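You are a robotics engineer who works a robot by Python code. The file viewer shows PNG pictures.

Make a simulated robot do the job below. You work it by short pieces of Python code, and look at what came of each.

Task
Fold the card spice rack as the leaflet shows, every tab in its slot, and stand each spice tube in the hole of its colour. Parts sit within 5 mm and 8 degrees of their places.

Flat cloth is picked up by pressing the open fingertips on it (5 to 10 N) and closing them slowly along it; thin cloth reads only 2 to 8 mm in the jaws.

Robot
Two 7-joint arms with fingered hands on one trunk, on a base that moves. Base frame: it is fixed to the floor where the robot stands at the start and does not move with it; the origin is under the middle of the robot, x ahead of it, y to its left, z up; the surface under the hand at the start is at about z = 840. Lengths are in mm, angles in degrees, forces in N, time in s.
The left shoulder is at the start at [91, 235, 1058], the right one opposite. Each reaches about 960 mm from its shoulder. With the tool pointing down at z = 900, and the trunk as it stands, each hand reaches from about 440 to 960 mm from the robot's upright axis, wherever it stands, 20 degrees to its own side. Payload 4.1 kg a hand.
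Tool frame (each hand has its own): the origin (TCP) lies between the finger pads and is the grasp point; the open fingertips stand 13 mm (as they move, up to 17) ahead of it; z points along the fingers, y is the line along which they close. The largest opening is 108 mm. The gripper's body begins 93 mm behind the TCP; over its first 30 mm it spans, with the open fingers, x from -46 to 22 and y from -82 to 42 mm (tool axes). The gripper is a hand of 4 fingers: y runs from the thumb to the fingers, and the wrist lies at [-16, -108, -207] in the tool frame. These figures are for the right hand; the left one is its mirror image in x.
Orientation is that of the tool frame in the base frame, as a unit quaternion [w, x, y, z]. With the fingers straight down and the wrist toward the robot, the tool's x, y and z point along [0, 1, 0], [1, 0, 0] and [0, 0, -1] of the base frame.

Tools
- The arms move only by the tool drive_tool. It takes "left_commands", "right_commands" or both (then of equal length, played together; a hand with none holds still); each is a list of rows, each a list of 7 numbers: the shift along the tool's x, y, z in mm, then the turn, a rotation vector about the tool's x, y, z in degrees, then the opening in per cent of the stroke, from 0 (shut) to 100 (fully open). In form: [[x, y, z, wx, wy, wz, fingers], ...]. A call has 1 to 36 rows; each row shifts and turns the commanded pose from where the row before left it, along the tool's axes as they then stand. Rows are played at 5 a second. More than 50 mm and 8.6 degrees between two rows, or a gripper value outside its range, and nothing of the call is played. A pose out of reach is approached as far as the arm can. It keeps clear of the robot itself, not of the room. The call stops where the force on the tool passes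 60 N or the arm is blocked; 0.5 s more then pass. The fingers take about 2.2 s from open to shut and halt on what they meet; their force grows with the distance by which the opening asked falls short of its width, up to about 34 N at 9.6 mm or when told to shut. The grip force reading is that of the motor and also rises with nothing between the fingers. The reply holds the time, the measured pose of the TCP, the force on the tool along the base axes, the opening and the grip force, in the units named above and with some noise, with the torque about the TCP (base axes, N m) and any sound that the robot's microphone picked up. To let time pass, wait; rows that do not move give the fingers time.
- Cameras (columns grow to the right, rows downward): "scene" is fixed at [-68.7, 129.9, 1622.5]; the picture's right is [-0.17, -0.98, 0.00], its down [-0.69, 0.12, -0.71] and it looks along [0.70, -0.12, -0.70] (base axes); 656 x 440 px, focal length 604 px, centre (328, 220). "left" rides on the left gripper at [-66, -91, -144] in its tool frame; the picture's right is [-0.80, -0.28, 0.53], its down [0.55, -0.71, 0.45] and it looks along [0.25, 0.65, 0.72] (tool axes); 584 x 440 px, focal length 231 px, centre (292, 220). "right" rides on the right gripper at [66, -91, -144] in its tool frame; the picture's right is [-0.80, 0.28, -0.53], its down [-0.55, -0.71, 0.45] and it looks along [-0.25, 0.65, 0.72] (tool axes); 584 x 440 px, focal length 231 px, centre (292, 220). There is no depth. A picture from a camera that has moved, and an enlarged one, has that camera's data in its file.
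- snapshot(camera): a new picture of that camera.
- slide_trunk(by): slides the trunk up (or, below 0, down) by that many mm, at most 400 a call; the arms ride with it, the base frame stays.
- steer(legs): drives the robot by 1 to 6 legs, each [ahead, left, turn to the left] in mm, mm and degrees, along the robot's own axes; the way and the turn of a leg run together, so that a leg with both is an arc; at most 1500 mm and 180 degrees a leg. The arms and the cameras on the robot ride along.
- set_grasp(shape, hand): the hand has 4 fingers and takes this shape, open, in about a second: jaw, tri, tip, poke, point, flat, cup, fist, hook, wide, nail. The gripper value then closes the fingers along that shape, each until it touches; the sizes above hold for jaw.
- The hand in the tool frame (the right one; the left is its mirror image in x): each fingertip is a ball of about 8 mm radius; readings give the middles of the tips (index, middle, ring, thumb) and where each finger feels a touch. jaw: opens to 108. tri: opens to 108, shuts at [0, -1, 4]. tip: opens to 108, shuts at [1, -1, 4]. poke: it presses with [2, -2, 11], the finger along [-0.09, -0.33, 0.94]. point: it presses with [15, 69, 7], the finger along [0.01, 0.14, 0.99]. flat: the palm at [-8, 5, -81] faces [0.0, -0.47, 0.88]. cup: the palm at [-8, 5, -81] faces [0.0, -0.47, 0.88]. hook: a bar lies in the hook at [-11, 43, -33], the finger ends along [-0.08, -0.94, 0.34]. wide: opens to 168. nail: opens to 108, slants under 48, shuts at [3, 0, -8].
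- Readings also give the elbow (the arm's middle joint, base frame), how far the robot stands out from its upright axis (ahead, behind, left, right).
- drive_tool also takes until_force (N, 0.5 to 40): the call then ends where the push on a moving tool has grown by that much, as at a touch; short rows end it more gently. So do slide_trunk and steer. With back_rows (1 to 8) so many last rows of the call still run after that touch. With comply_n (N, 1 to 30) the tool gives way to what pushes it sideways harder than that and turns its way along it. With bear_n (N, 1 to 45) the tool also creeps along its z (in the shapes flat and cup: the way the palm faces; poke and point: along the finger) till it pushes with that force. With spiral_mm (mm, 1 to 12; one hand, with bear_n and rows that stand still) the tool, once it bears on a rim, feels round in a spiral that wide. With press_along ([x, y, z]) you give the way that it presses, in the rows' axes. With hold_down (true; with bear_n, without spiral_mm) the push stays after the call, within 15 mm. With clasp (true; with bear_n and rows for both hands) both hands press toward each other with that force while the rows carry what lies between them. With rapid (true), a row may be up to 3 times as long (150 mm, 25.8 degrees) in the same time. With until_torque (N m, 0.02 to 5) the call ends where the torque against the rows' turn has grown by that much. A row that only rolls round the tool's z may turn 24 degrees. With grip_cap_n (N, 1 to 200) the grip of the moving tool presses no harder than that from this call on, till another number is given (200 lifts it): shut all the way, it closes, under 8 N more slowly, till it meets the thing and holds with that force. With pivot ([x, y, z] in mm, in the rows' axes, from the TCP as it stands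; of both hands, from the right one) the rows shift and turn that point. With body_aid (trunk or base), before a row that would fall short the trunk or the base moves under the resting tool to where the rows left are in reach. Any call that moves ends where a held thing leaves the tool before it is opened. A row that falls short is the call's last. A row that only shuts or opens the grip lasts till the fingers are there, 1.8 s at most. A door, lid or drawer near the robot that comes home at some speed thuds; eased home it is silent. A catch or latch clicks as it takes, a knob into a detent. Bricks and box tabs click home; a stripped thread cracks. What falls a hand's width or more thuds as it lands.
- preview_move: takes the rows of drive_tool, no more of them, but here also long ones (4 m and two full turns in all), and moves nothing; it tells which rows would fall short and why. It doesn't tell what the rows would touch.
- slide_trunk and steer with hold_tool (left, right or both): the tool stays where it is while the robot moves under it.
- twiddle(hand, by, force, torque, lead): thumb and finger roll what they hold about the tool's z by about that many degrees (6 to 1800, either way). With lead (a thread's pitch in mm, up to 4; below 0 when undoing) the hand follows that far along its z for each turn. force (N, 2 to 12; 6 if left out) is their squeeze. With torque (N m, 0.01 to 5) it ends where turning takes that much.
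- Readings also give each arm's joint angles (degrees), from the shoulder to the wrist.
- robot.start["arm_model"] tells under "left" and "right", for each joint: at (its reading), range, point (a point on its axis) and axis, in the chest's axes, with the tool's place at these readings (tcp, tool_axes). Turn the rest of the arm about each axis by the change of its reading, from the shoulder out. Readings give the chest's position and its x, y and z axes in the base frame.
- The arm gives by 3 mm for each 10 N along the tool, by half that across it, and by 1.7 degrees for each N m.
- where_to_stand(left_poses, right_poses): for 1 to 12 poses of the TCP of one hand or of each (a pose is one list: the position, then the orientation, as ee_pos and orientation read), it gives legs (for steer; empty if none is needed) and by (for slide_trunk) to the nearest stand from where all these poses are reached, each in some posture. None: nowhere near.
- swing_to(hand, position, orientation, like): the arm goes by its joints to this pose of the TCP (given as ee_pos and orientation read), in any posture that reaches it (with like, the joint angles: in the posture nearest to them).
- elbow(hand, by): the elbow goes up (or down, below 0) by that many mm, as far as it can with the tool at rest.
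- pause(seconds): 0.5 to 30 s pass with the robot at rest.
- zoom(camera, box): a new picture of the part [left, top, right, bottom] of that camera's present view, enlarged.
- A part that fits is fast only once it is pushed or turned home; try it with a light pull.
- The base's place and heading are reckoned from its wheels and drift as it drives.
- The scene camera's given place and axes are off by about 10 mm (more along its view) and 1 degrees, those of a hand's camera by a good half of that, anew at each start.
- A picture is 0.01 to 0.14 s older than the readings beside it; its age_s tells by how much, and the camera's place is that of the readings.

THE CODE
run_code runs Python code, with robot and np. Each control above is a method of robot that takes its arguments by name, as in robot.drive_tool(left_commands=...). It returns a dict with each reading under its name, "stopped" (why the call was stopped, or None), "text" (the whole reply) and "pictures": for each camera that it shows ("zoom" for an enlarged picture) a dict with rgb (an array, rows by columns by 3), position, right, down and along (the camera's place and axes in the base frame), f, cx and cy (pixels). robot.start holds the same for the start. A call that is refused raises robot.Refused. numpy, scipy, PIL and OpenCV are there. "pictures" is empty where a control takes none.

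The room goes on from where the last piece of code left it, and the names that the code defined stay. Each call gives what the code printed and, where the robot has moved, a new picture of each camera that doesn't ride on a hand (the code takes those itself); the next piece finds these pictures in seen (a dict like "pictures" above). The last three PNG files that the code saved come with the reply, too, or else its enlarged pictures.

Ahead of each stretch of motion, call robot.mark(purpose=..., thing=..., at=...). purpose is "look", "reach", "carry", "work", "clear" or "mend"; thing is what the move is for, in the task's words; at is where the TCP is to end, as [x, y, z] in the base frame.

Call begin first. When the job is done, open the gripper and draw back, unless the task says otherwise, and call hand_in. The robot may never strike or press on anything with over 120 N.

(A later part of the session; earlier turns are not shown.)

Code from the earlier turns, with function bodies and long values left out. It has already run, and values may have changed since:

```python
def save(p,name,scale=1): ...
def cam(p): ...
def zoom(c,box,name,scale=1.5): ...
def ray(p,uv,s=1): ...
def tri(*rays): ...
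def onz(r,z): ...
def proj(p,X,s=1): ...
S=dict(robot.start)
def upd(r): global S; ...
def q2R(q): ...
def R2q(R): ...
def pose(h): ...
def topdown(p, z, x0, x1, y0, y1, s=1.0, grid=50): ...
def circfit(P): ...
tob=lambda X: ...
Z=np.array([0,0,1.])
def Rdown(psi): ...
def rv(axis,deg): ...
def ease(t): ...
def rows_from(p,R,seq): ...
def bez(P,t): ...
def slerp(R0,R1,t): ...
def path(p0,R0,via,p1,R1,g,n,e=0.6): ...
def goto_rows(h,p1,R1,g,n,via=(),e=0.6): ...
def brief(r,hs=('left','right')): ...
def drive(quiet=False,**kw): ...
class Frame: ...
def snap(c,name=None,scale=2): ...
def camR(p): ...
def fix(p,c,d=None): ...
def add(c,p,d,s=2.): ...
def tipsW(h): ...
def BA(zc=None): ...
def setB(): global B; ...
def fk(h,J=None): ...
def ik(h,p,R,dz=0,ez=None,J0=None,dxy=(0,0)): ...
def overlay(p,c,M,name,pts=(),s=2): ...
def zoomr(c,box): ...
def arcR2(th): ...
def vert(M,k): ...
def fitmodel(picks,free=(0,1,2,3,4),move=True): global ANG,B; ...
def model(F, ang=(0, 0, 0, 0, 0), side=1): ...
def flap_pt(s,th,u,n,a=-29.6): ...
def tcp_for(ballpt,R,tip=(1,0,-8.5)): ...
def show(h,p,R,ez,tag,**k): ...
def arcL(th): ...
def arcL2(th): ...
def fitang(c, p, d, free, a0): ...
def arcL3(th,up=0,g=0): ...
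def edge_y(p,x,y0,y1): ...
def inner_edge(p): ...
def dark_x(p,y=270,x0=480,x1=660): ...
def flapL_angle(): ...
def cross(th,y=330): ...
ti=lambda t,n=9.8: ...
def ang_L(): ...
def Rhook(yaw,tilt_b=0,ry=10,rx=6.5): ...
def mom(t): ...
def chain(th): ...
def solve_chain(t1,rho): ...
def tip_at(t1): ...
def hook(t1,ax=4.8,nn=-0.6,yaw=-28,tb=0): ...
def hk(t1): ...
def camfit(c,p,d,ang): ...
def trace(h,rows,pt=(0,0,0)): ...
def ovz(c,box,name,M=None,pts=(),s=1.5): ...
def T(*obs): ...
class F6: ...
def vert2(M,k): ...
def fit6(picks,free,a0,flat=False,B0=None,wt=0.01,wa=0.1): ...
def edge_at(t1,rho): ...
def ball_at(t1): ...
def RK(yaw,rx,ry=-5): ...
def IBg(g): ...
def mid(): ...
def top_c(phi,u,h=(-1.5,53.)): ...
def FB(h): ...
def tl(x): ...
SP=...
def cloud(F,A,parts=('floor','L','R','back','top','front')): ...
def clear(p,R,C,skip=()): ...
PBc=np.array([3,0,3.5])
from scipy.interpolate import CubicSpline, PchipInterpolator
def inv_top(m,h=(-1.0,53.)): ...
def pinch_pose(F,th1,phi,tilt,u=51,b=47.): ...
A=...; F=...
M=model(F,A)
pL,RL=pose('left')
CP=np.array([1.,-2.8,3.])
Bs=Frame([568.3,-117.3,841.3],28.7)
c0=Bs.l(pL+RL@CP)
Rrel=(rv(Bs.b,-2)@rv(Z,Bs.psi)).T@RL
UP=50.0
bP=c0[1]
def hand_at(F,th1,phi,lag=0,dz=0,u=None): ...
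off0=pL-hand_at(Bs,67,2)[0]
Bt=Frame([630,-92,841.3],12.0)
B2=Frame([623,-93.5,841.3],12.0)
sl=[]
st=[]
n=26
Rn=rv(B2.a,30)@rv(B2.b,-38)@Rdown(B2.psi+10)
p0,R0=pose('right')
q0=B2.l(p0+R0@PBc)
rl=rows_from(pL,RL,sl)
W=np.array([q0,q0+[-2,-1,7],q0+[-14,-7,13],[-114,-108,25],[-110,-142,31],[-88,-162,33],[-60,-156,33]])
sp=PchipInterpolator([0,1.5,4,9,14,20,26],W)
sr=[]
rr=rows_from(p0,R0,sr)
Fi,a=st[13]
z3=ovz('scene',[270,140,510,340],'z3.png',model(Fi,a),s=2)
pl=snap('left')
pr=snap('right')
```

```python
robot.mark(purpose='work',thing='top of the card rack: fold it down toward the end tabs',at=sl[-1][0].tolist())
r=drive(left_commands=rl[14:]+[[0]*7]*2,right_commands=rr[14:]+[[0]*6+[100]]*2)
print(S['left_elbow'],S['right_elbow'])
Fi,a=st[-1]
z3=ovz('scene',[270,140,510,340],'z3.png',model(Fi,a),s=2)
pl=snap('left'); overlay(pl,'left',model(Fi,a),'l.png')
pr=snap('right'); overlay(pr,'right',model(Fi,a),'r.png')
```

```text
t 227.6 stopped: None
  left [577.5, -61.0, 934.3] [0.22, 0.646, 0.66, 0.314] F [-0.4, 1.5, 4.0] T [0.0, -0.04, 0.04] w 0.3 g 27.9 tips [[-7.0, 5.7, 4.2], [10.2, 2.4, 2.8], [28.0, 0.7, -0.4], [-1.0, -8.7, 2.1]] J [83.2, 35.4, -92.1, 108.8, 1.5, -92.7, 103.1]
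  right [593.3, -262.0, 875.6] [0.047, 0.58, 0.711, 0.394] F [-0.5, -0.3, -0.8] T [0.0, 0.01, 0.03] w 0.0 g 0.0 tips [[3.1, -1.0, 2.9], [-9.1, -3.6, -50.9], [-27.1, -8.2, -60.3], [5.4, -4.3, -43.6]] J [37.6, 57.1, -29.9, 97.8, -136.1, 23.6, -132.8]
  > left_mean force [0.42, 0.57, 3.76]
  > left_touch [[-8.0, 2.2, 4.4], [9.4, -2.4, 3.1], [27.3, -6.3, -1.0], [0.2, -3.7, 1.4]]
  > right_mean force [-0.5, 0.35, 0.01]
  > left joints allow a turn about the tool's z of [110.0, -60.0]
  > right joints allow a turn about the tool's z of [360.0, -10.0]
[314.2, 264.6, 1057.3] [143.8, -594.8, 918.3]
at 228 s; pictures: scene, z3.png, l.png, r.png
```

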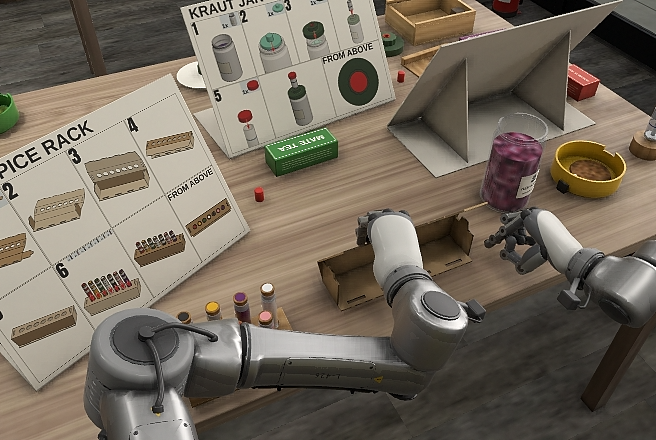

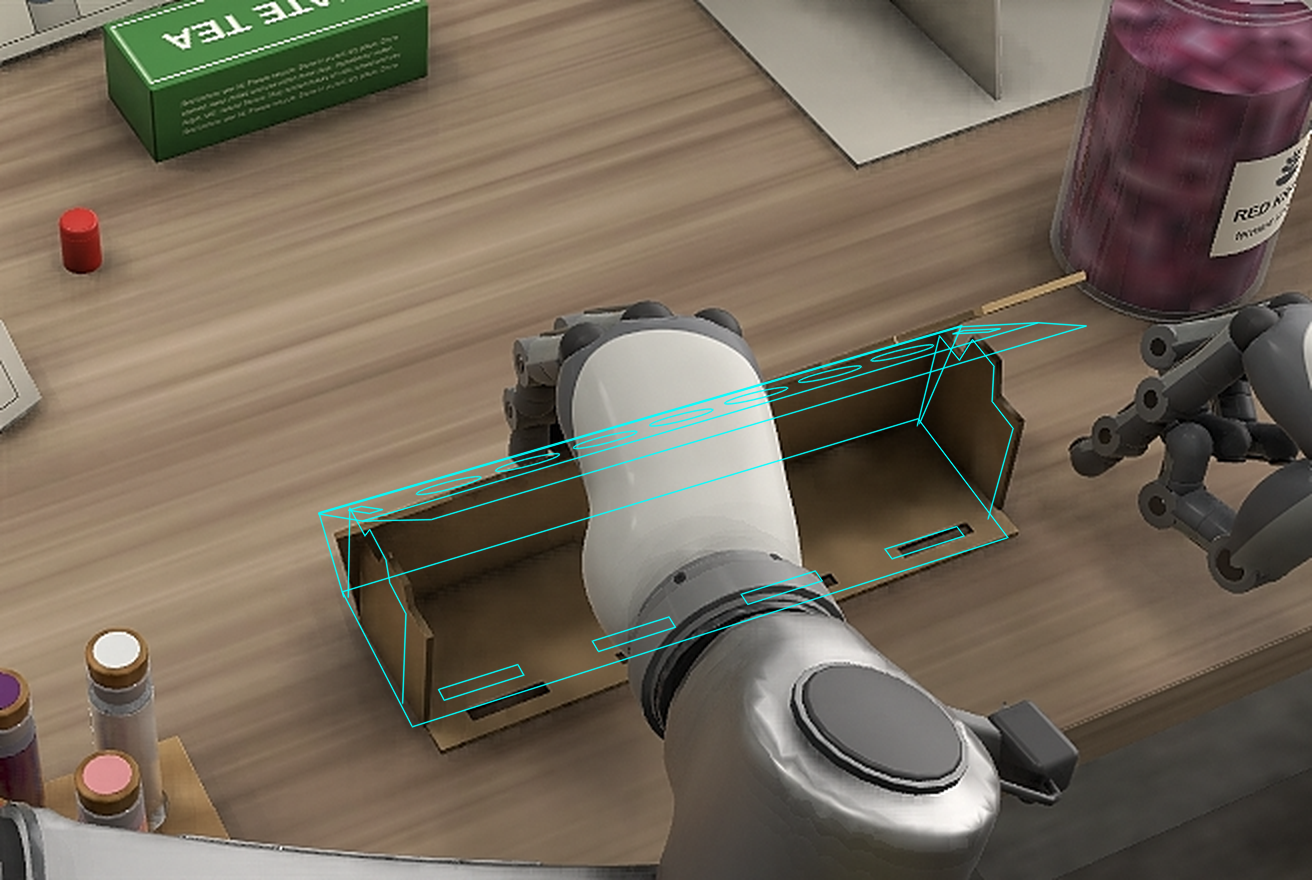

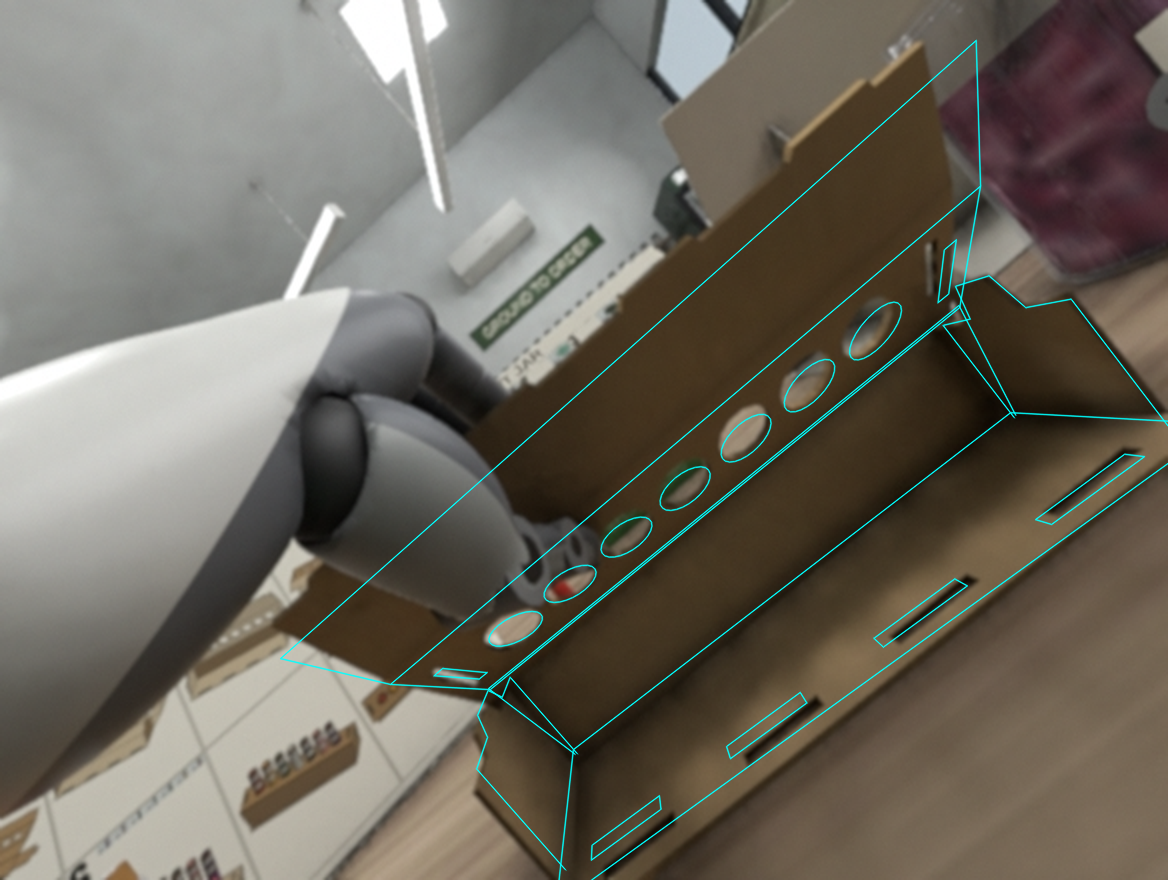

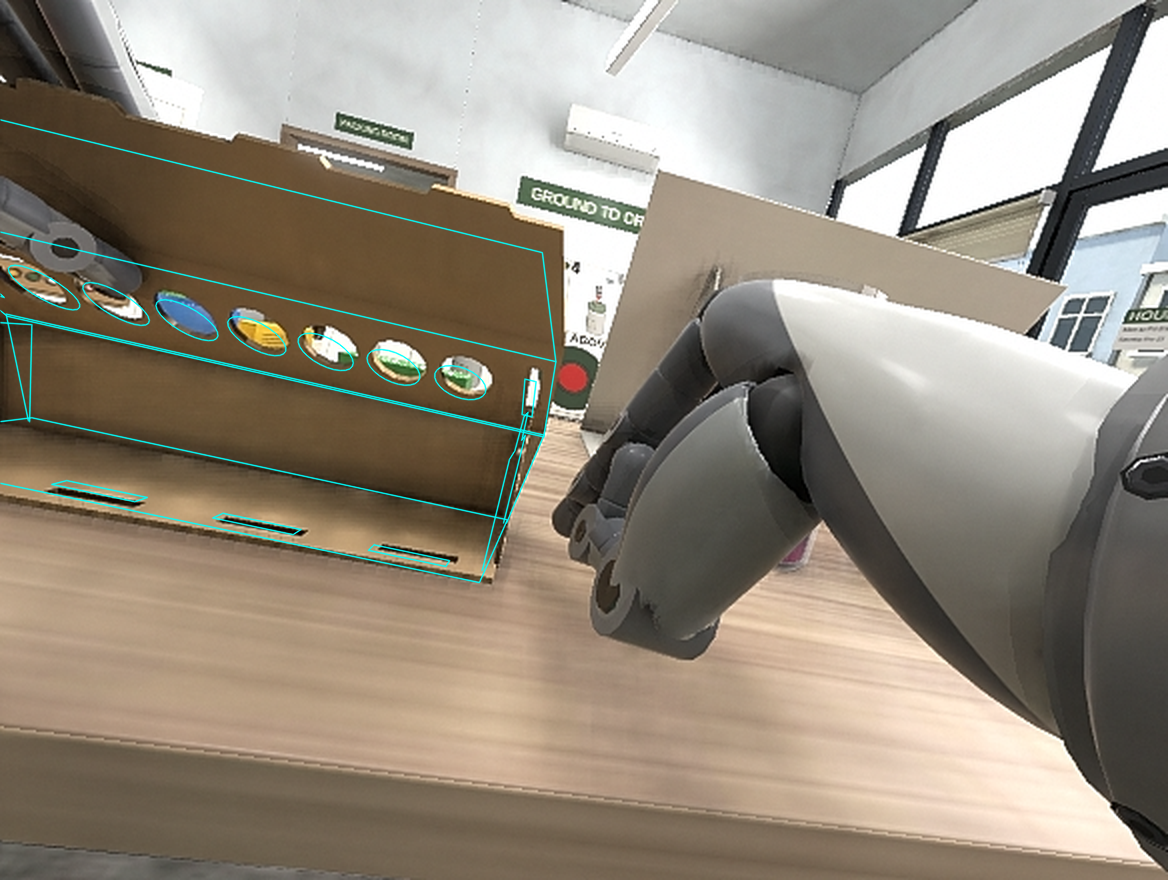

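```python
F,A=fit6([('right',pr,{'H6':(465,375),'H5':(398,359),'H4':(328,344),'H3':(258,329),'H2':(187,313),'FEr':(564,228),'FR':(493,578)}),
          ('scene',z3,{'s00':(468,711),'s02':(550,691),'s30':(895,546),'s32':(974,531),'FL':(443,750),'FR':(1018,531),'Lon':(433,636),'Ron':(1018,421),'oRon':(1025,419),'FEr':(1086,278),'BTl':(336,540)})],(0,1,2,3,4),[91,88,91,42,0],flat=True,wa=0.05,B0=B2)
B=Frame([F.O[0],F.O[1],841.3],F.psi); ANG=A; M=model(B,A)
print(B.l(pose('left')[0]+pose('left')[1]@CP),B.l(tipsW('right')[0]),B.l(pr['position']))
z3=ovz('scene',[320,180,500,320],'z3.png',M,s=2)
z1=ovz('right',[205,170,315,300],'z1.png',None,s=2)
```

```text
O [617.4 -95.8 841.4] psi,pitch,roll [15.5 -0.1 -0.2] ang [91.6 88.9 92.  34.6  5.5] res [ 1.2 -0.1  1.   0.5  1.3  0.4  0.3  0.  -1.6 -0.1  0.5  0.7  0.   1.4 -1.6  0.1 -0.8  0.5  0.6  0.4 -0.2 -0.3 -0.9  0.1 -0.4 -0.6  0.1  0.4  0.2  0.3 -0.   0.1 -0.6
 -0.2  0.4  0.4]
[-28.8  45.6  89. ] [ -66.7 -149.7   32.9] [-237.1 -127.   102.8]
at 228 s; pictures: z3.png, z1.png
```

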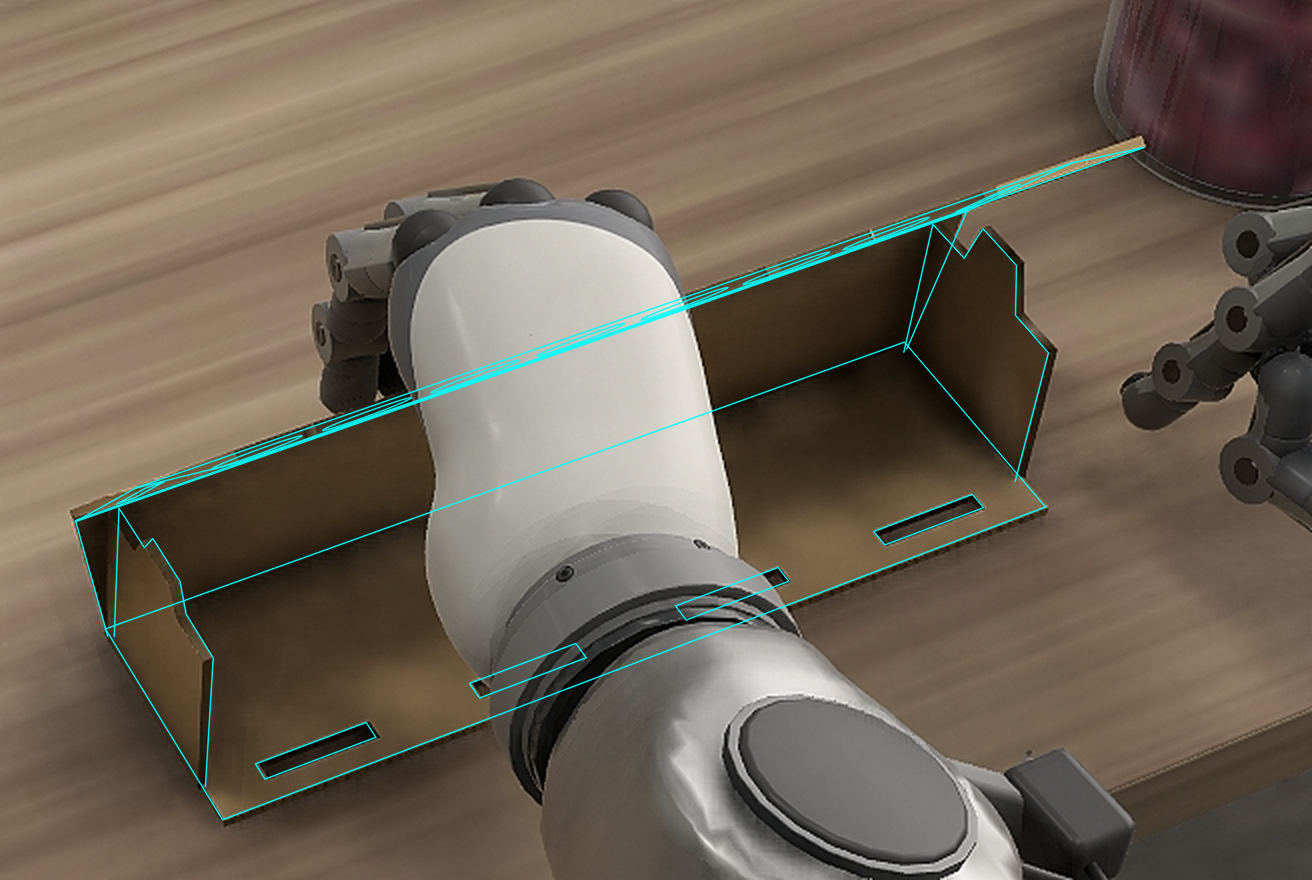

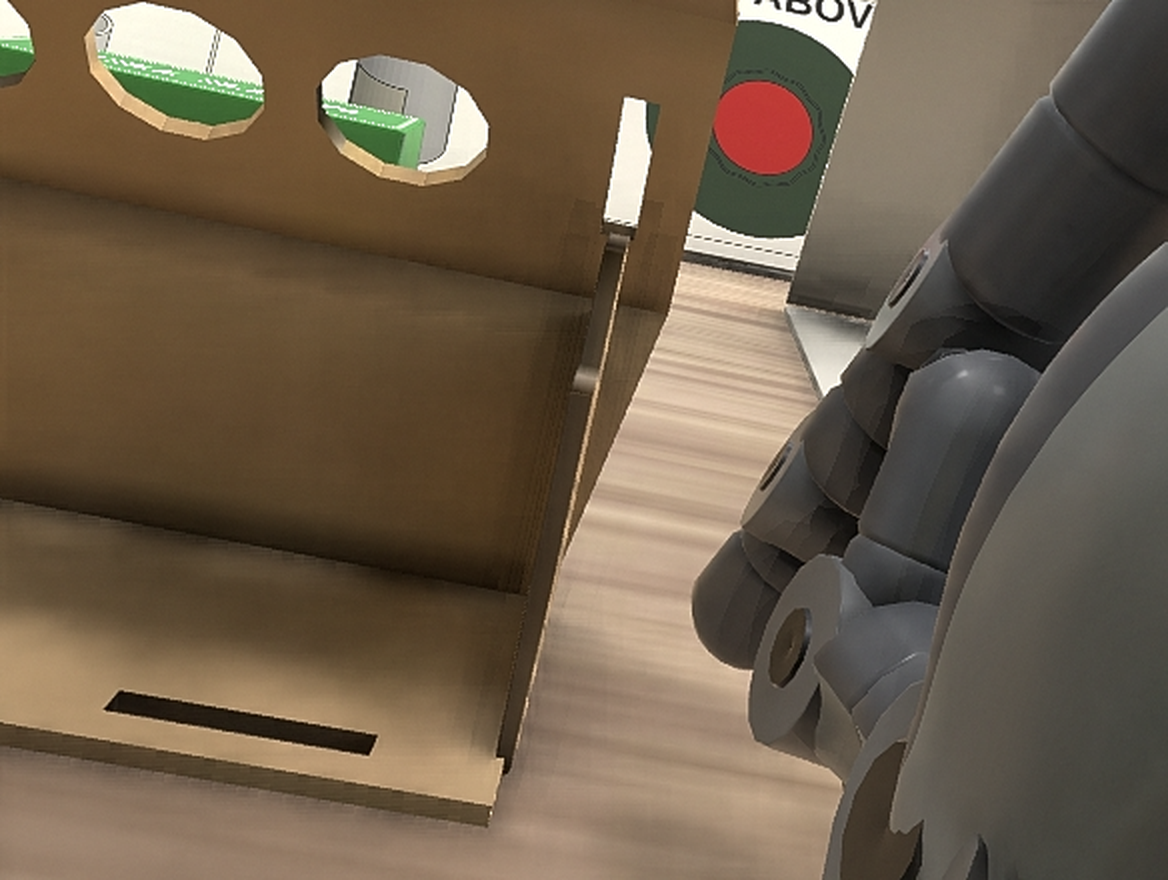

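```python
def fold_to(phi1,dtilt,n,drag=0.0,h=(-1.8,53.),du=0):
    pL,RL=pose('left'); c=B.l(pL+RL@CP); d=np.array([c[0]-h[0],c[2]-h[1]]); u=np.linalg.norm(d); ph=np.degrees(np.arctan2(-d[0],d[1])); print('from phi',round(ph,1),'u',round(u,1))
    seq=[]
    for i in range(1,n+1):
        t=0.5*ease(i/n)+0.5*i/n; f=np.radians(ph+(phi1-ph)*t); R=rv(B.b,-dtilt*t)@RL; uu=u+du*t
        seq.append((B.w(h[0]-uu*np.sin(f)-drag*t,c[1],h[1]+uu*np.cos(f))-R@CP,R,0))
    return rows_from(pL,RL,seq),seq[-1][0]
rl,at=fold_to(51,5,6,drag=1.0)
robot.mark(purpose='work',thing='top of the card rack: fold it down toward the end tabs',at=at.tolist())
r=drive(left_commands=rl+[[0]*7]*2); print(S['left_elbow'])
A=ANG.copy(); A[3]=49; A[4]=3
z3=ovz('scene',[320,180,500,320],'z3.png',model(B,A),s=2)
z1=ovz('right',[240,180,290,230],'z1.png',None,s=2)
z2=ovz('left',[195,305,285,410],'z2.png',None,s=2)
```

```text
from phi 36.8 u 45.0
t 229.7 stopped: None
  left [568.8, -62.1, 925.9] [0.239, 0.634, 0.646, 0.352] F [0.5, 1.1, 4.7] T [0.06, -0.06, -0.06] w 1.4 g 27.8 tips [[-6.3, 5.9, 5.0], [12.2, 2.5, 2.6], [28.0, 0.7, -0.4], [-1.0, -8.7, 2.1]] J [81.9, 33.8, -94.8, 108.4, -4.9, -96.0, 104.2]
  > left_mean force [0.41, 0.87, 4.88]
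  > left_touch [[-7.2, 0.7, 3.1], [11.4, -2.0, 2.8], [27.0, -5.2, -0.8], [0.3, -3.2, 1.3]]
  > right_mean force [0.06, -0.3, -0.51]
  > left joints allow a turn about the tool's z of [120.0, -90.0]
[311.5, 258.1, 1047.5]
at 230 s; pictures: scene, z3.png, z1.png, z2.png
```

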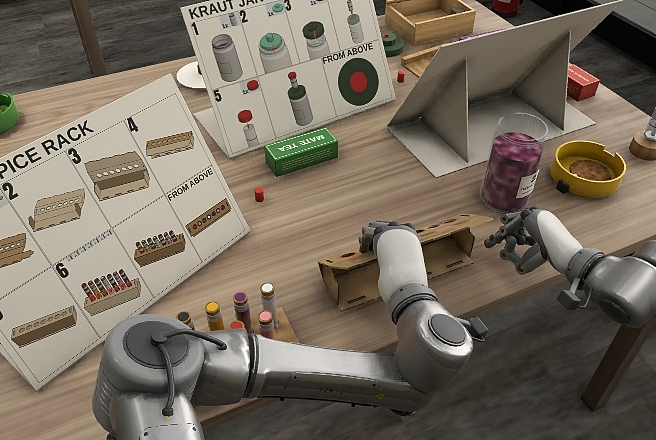

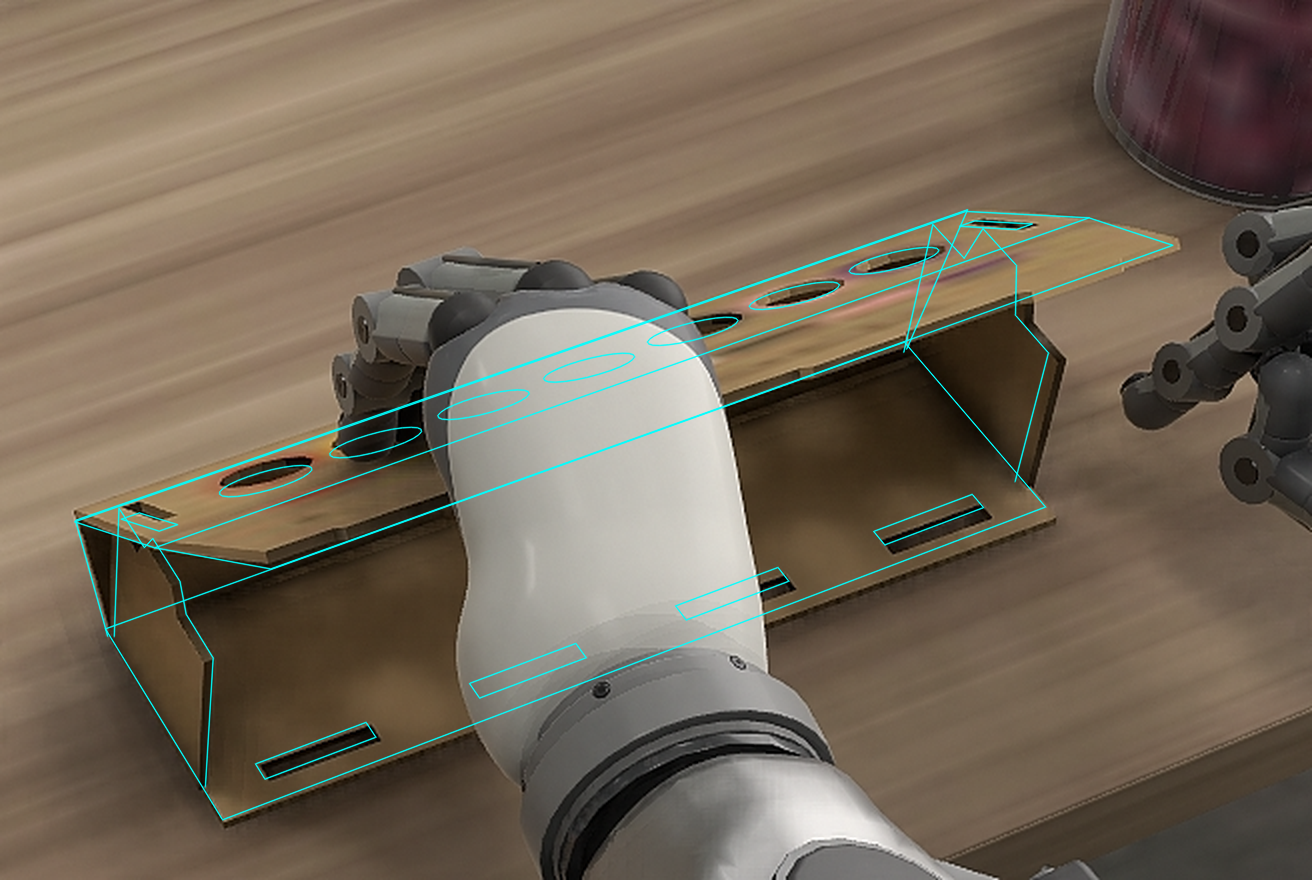

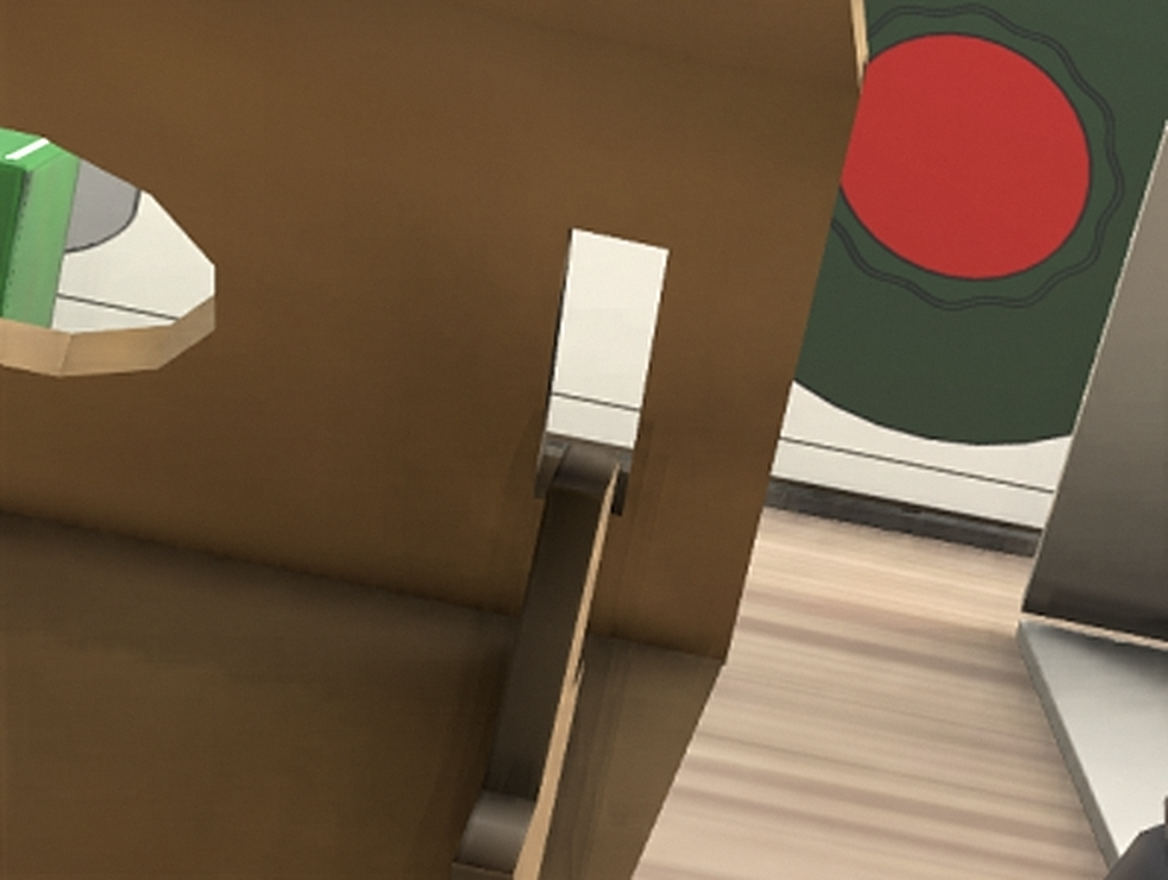

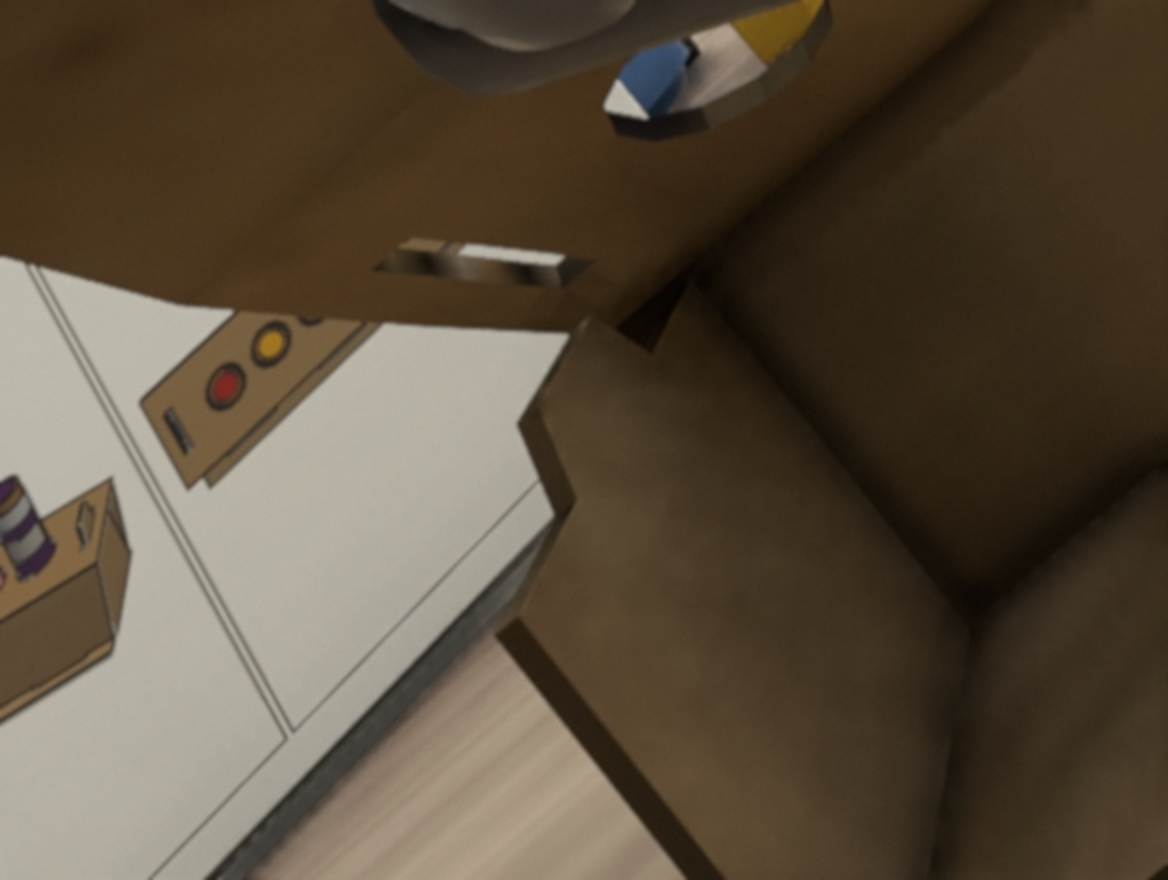

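```python
B=Frame([615.6,-96.6,841.3],14.6)
rl,at=fold_to(69,11,7,drag=0.5)
t_=robot.preview_move(left_commands=rl)['text']; print(t_)
robot.mark(purpose='work',thing='top of the card rack: down over the right tab',at=at.tolist())
r=drive(left_commands=rl+[[0]*7]*2,until_force=7); print(S['left_elbow'])
A=ANG.copy(); A[3]=66; A[4]=3
z3=ovz('scene',[320,180,500,320],'z3.png',model(B,A,-1),s=2)
z1=ovz('right',[215,170,295,250],'z1.png',None,s=1.5)
z2=ovz('left',[195,305,285,410],'z2.png',None,s=2)
```

```text
from phi 50.9 u 43.9
every row is in reach
left fingertips at the last pose, as now bent (base frame): [[569.0, -70.0, 915.0], [564.0, -52.0, 915.0], [557.0, -37.0, 918.0], [559.0, -64.0, 905.0]]
t 232.0 stopped: None
  left [560.9, -64.5, 913.4] [0.285, 0.603, 0.612, 0.424] F [0.8, 1.3, 4.3] T [-0.08, -0.16, 0.08] w 1.4 g 27.8 tips [[-10.1, 4.6, 4.1], [13.7, 2.0, 2.7], [28.5, -1.2, -1.6], [-0.7, -8.5, 1.8]] J [80.9, 31.3, -101.4, 105.4, -16.8, -101.2, 107.4]
  > left_mean force [1.28, 0.01, 5.01]
  > left_touch [[-11.2, 0.7, 3.6], [12.9, -2.4, 2.7], [26.3, -6.8, -0.4], [-0.3, -3.1, 1.3]]
  > right_mean force [-0.21, 0.04, 0.33]
  > left joints allow a turn about the tool's z of [120.0, -100.0]
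[316.3, 244.2, 1024.9]
at 232 s; pictures: scene, z3.png, z1.png, z2.png
```

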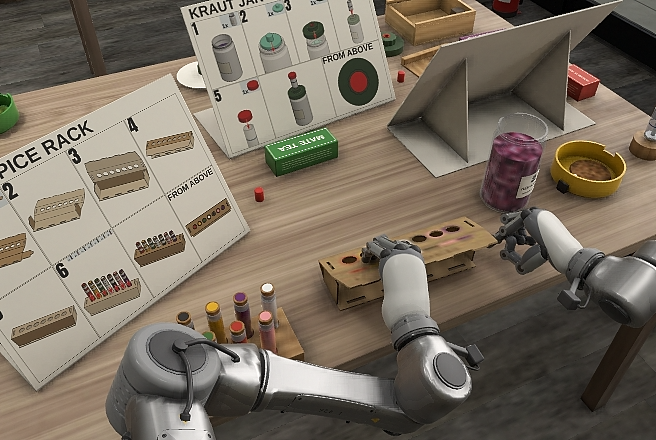

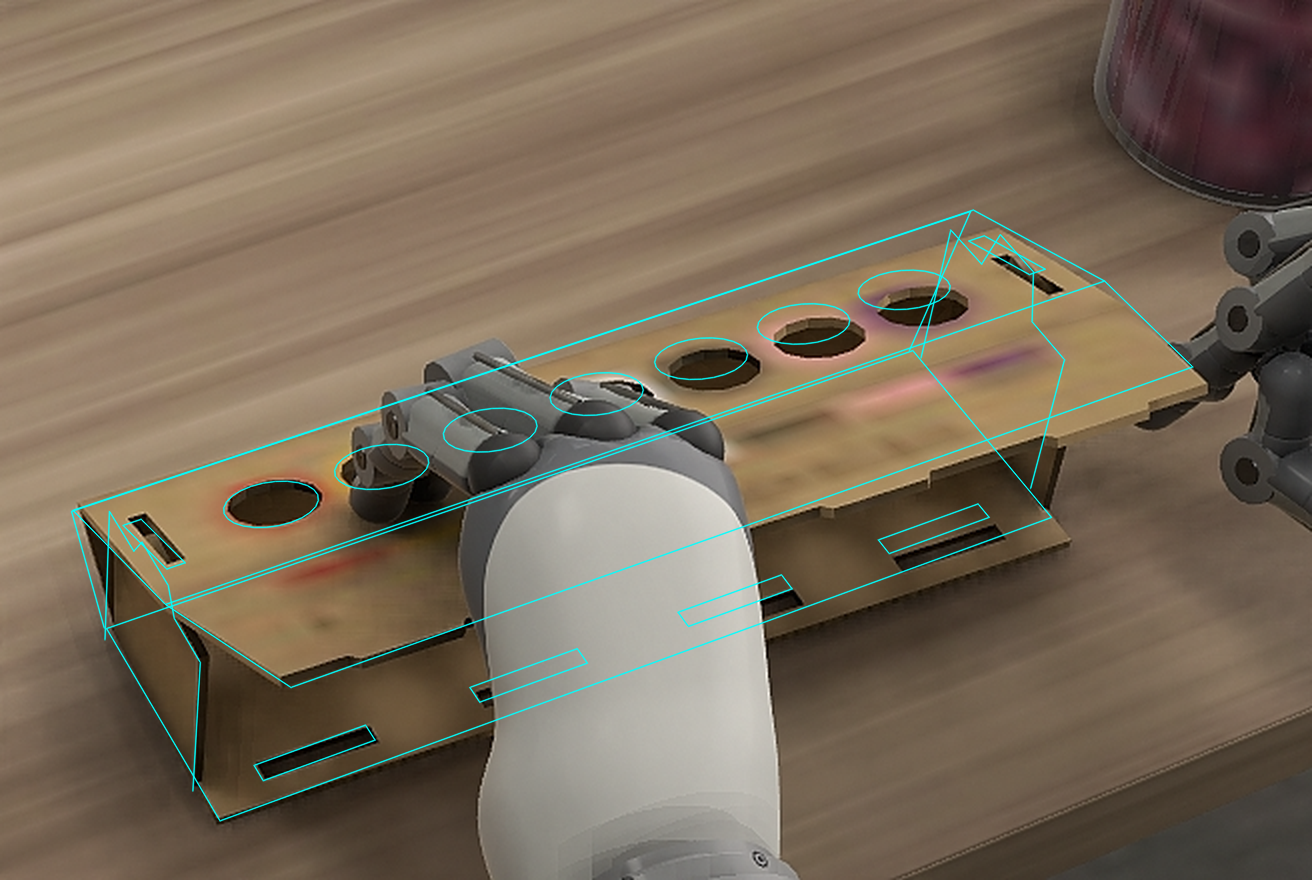

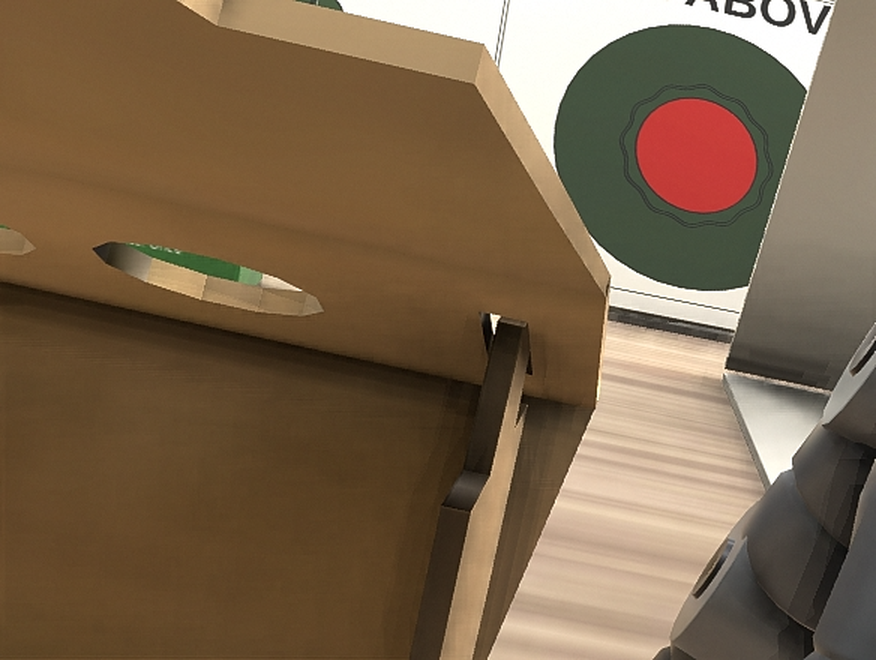

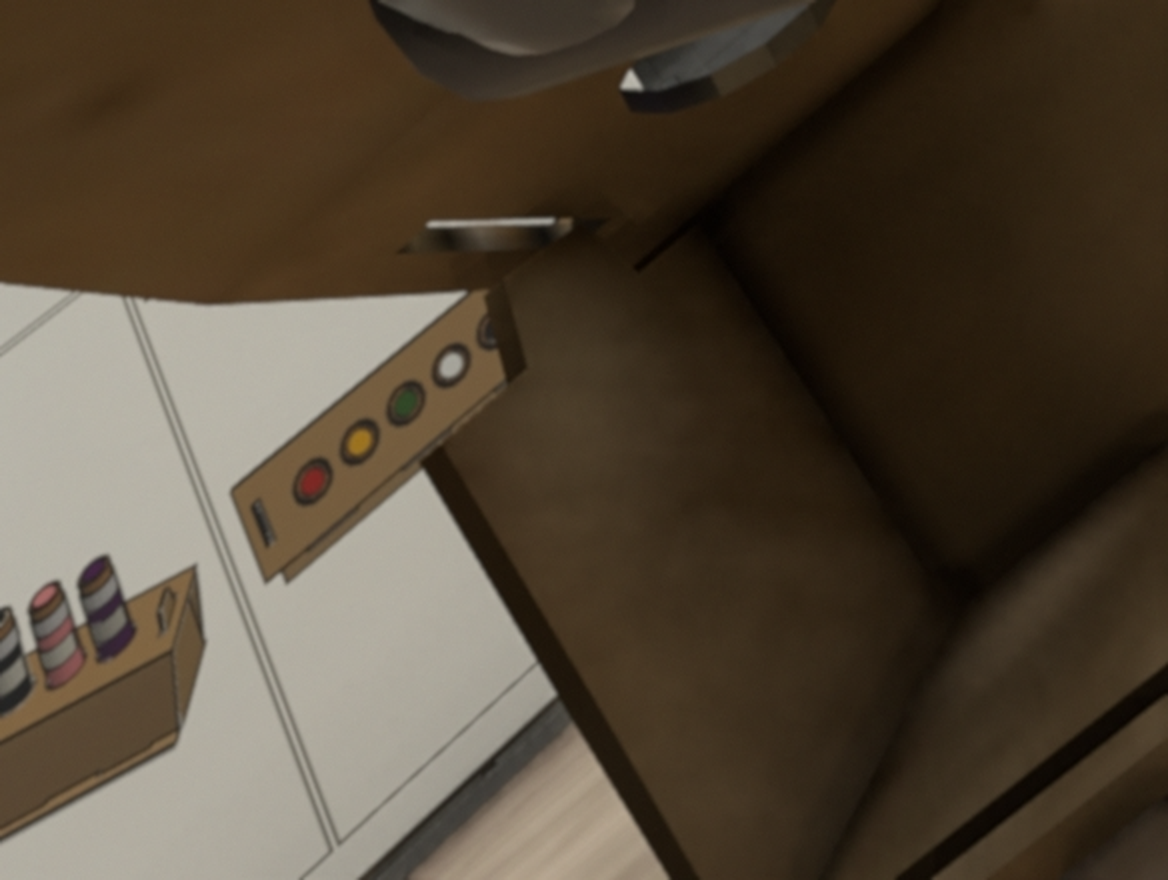

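```python
F,A=fit6([('scene',z3,{'s30':(894,560),'s32':(1006,538),'FL':(221,822),'FR':(1070,541),'oH6':(922,305),'oH5':(819,337),'oH4':(713,368),'oH0':(273,502),'oFEl':(282,677),'oFEr':(1207,388)})],(2,3,4),[90,90,92,64,0],flat=True,wa=0.05)
B=Frame([F.O[0],F.O[1],841.3],F.psi); ANG=A
rl,at=fold_to(82,7,6,drag=0.0)
t_=robot.preview_move(left_commands=rl)['text']; print(t_)
robot.mark(purpose='work',thing='top of the card rack: down over the left tab',at=at.tolist())
r=drive(left_commands=rl+[[0]*7]*2,until_force=6); print(S['left_elbow'])
A=ANG.copy(); A[3]=78; A[4]=0
z3=ovz('scene',[320,180,500,320],'z3.png',None,s=2)
z1=ovz('scene',[325,250,375,300],'z1.png',None,s=1.5)
z2=ovz('left',[195,305,285,410],'z2.png',None,s=1.5)
```

```text
O [ 611.7 -100.1  841.3] psi,pitch,roll [12.4 -0.   0. ] ang [90.  90.  90.2 68.3  0.8] res [-0.  -0.2  0.3  0.5 -0.5 -0.4  0.   0.2 -0.1  0.  -0.1 -0.1  0.2  0.1  0.6 -0.1 -0.1  0.7 -0.3 -0.6]
from phi 68.3 u 41.7
every row is in reach
left fingertips at the last pose, as now bent (base frame): [[565.0, -75.0, 905.0], [560.0, -51.0, 906.0], [553.0, -38.0, 908.0], [557.0, -65.0, 894.0]]
t 234.1 stopped: None
  left [558.2, -63.8, 906.0] [0.312, 0.578, 0.59, 0.469] F [-0.2, 1.3, 6.6] T [-0.24, -0.2, 0.21] w 0.0 g 28.0 tips [[-11.2, 5.3, 2.6], [5.9, 2.2, 2.8], [28.5, -1.2, -1.6], [-0.6, -10.2, 2.1]] J [79.4, 28.9, -104.7, 101.0, -23.9, -104.5, 108.9]
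  > left_mean force [-0.08, 0.96, 5.78]
  > left_touch [[-12.6, 1.0, 4.5], [3.2, -0.7, 9.0], [27.3, -7.6, -0.2], [0.1, -5.0, 1.2]]
  > right_mean force [-0.15, 0.0, 0.07]
  > left joints allow a turn about the tool's z of [130.0, -110.0]
[316.3, 231.8, 1010.3]
at 234 s; pictures: scene, z3.png, z1.png, z2.png
```

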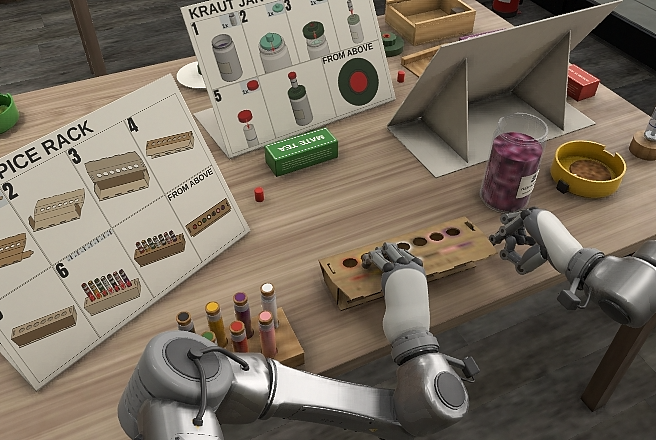

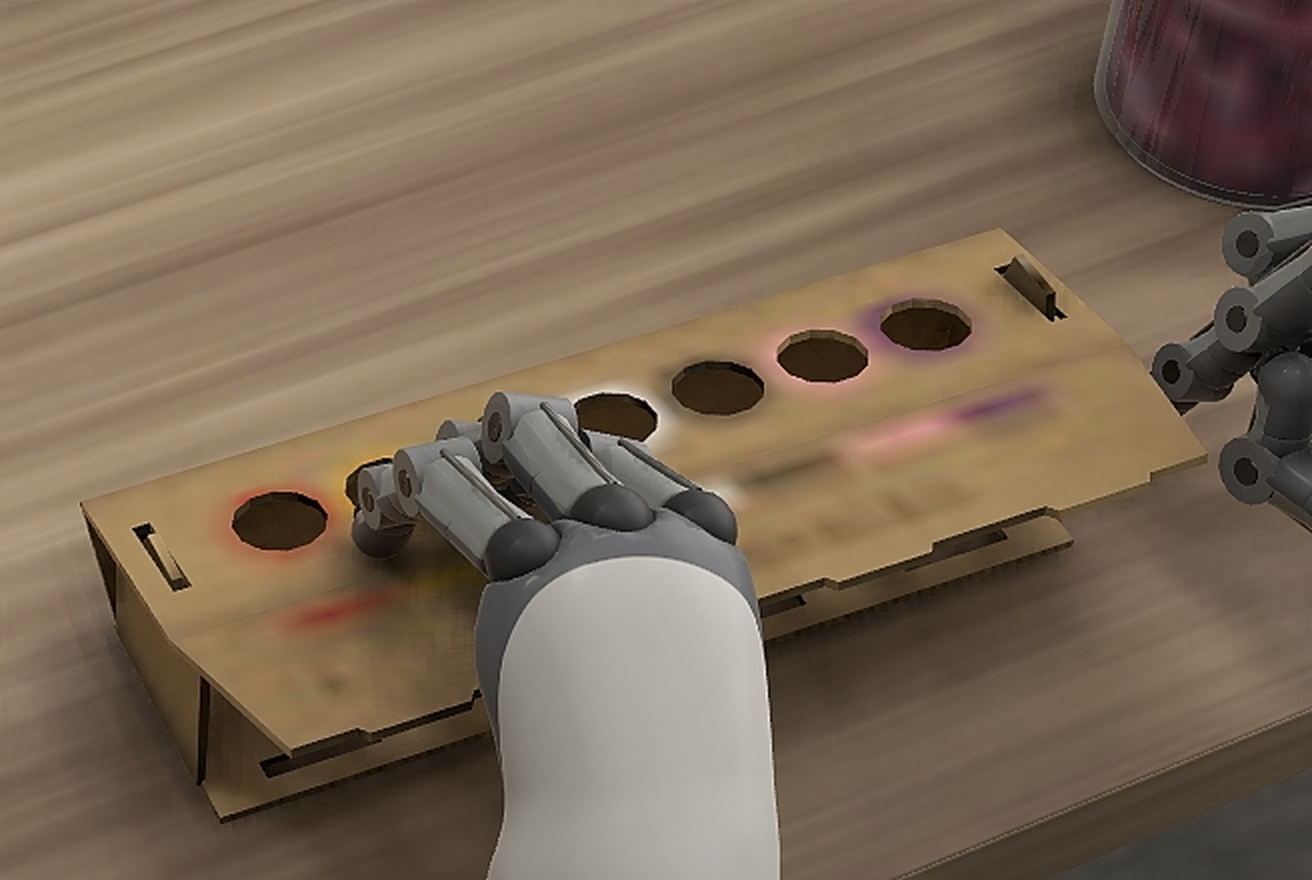

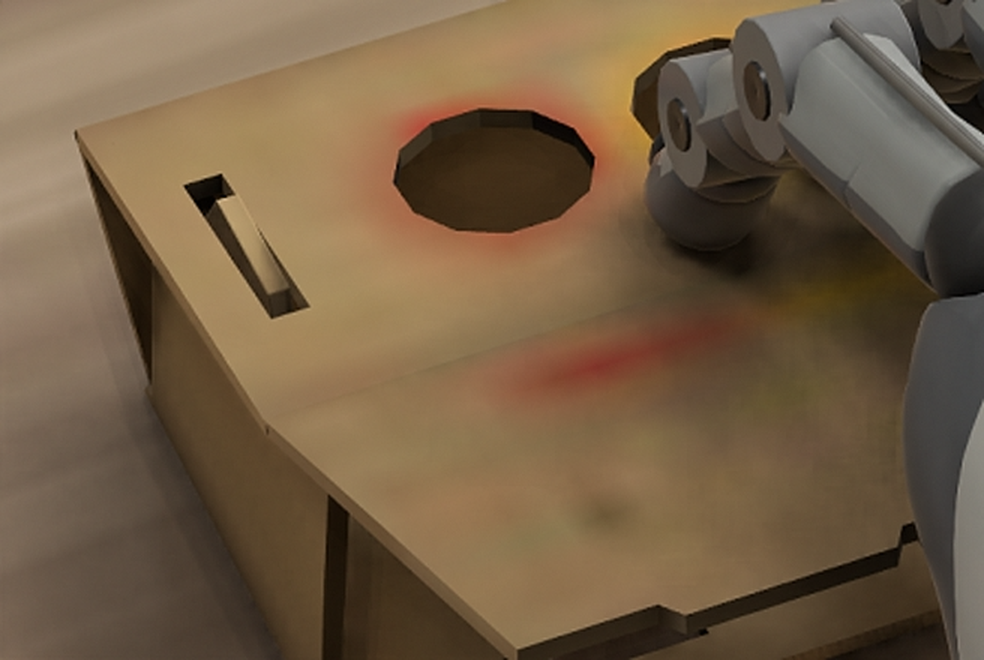

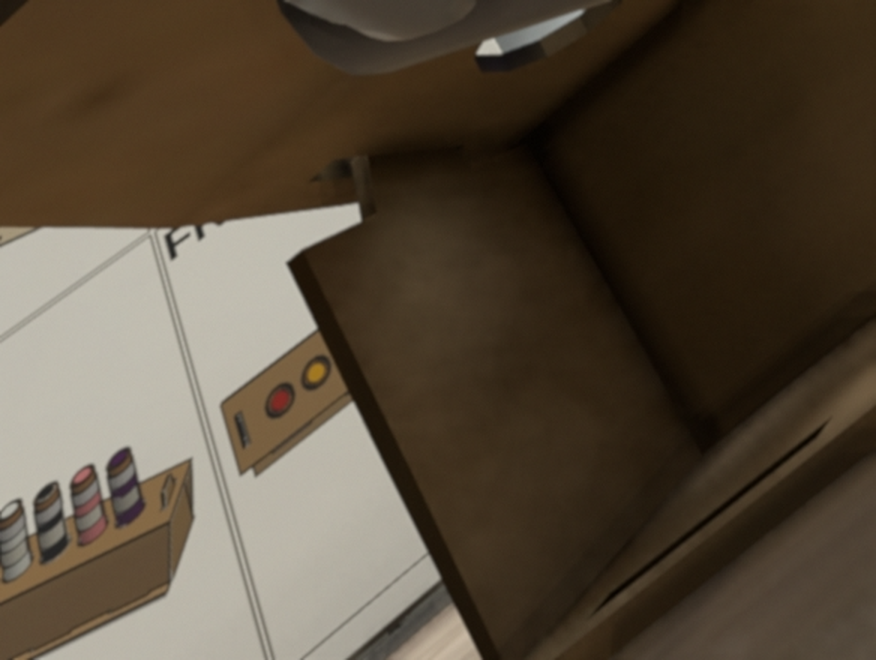

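```python
pL,RL=pose('left')
seq=[(pL-Z*14*t-B.a*0.8*t,rv(B.b,-3*t)@RL,0) for t in np.linspace(0,1,8)[1:]]
rl=rows_from(pL,RL,seq); print(robot.preview_move(left_commands=rl)['text'])
robot.mark(purpose='work',thing='top of the card rack: press it home on the end tabs',at=(pL-Z*10).tolist())
r=drive(left_commands=rl+[[0]*7]*2,until_force=11); print(S['left_elbow']); print(r['text'][-400:])
z3=ovz('scene',[320,180,500,320],'z3.png',None,s=2)
z1=ovz('right',[195,170,305,280],'z1.png',None,s=1.5)
z2=ovz('left',[195,305,285,410],'z2.png',None,s=1.5)
```

```text
every row is in reach
left fingertips at the last pose, as now bent (base frame): [[563.0, -76.0, 891.0], [560.0, -57.0, 892.0], [552.0, -38.0, 894.0], [556.0, -65.0, 879.0]]
t 236.4 stopped: None
  left [556.0, -64.7, 896.6] [0.33, 0.567, 0.576, 0.488] F [1.1, 0.4, 15.9] T [-0.02, -0.43, 0.1] w 0.3 g 28.8 tips [[-9.4, 5.8, 3.6], [10.9, 4.0, 4.7], [27.3, -1.0, 0.1], [-0.9, -9.1, 2.1]] J [78.7, 27.6, -107.3, 98.3, -27.3, -105.6, 111.0]
  > left_mean force [1.45, -0.89, 14.87]
  > left_touch [[-10.4, 2.7, 4.8], [7.3, 0.8, 10.9], [25.9, -6.4, 1.1], [0.0, -4.4, -2.1]]
  > right_mean force [-0.07, 0.16, 0.14]
  > left joints allow a turn about the tool's z of [160.0, -120.0]
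[314.0, 228.2, 1003.8]
38.1, 57.3, -29.9, 97.9, -135.7, 24.0, -132.7]
right_elbow: [146.2, -593.8, 915.6]
left joints allow a turn about the tool's z of: [160.0, -120.0]
trunk travel left (down, up): [-561.0, 379.0]
robot x, y, heading: [-147.3, -69.8, 0.0]
stands out: [769.0, 289.0, 369.0, 613.0]
chest position: [-145.0, -70.1, 1053.3]
chest axes: [[1.0, 0.0036, -0.0027], [-0.0036, 1.0, 0.0012], [0.0027, -0.0012, 1.0]]
at 236 s; pictures: scene, z3.png, z1.png, z2.png
```

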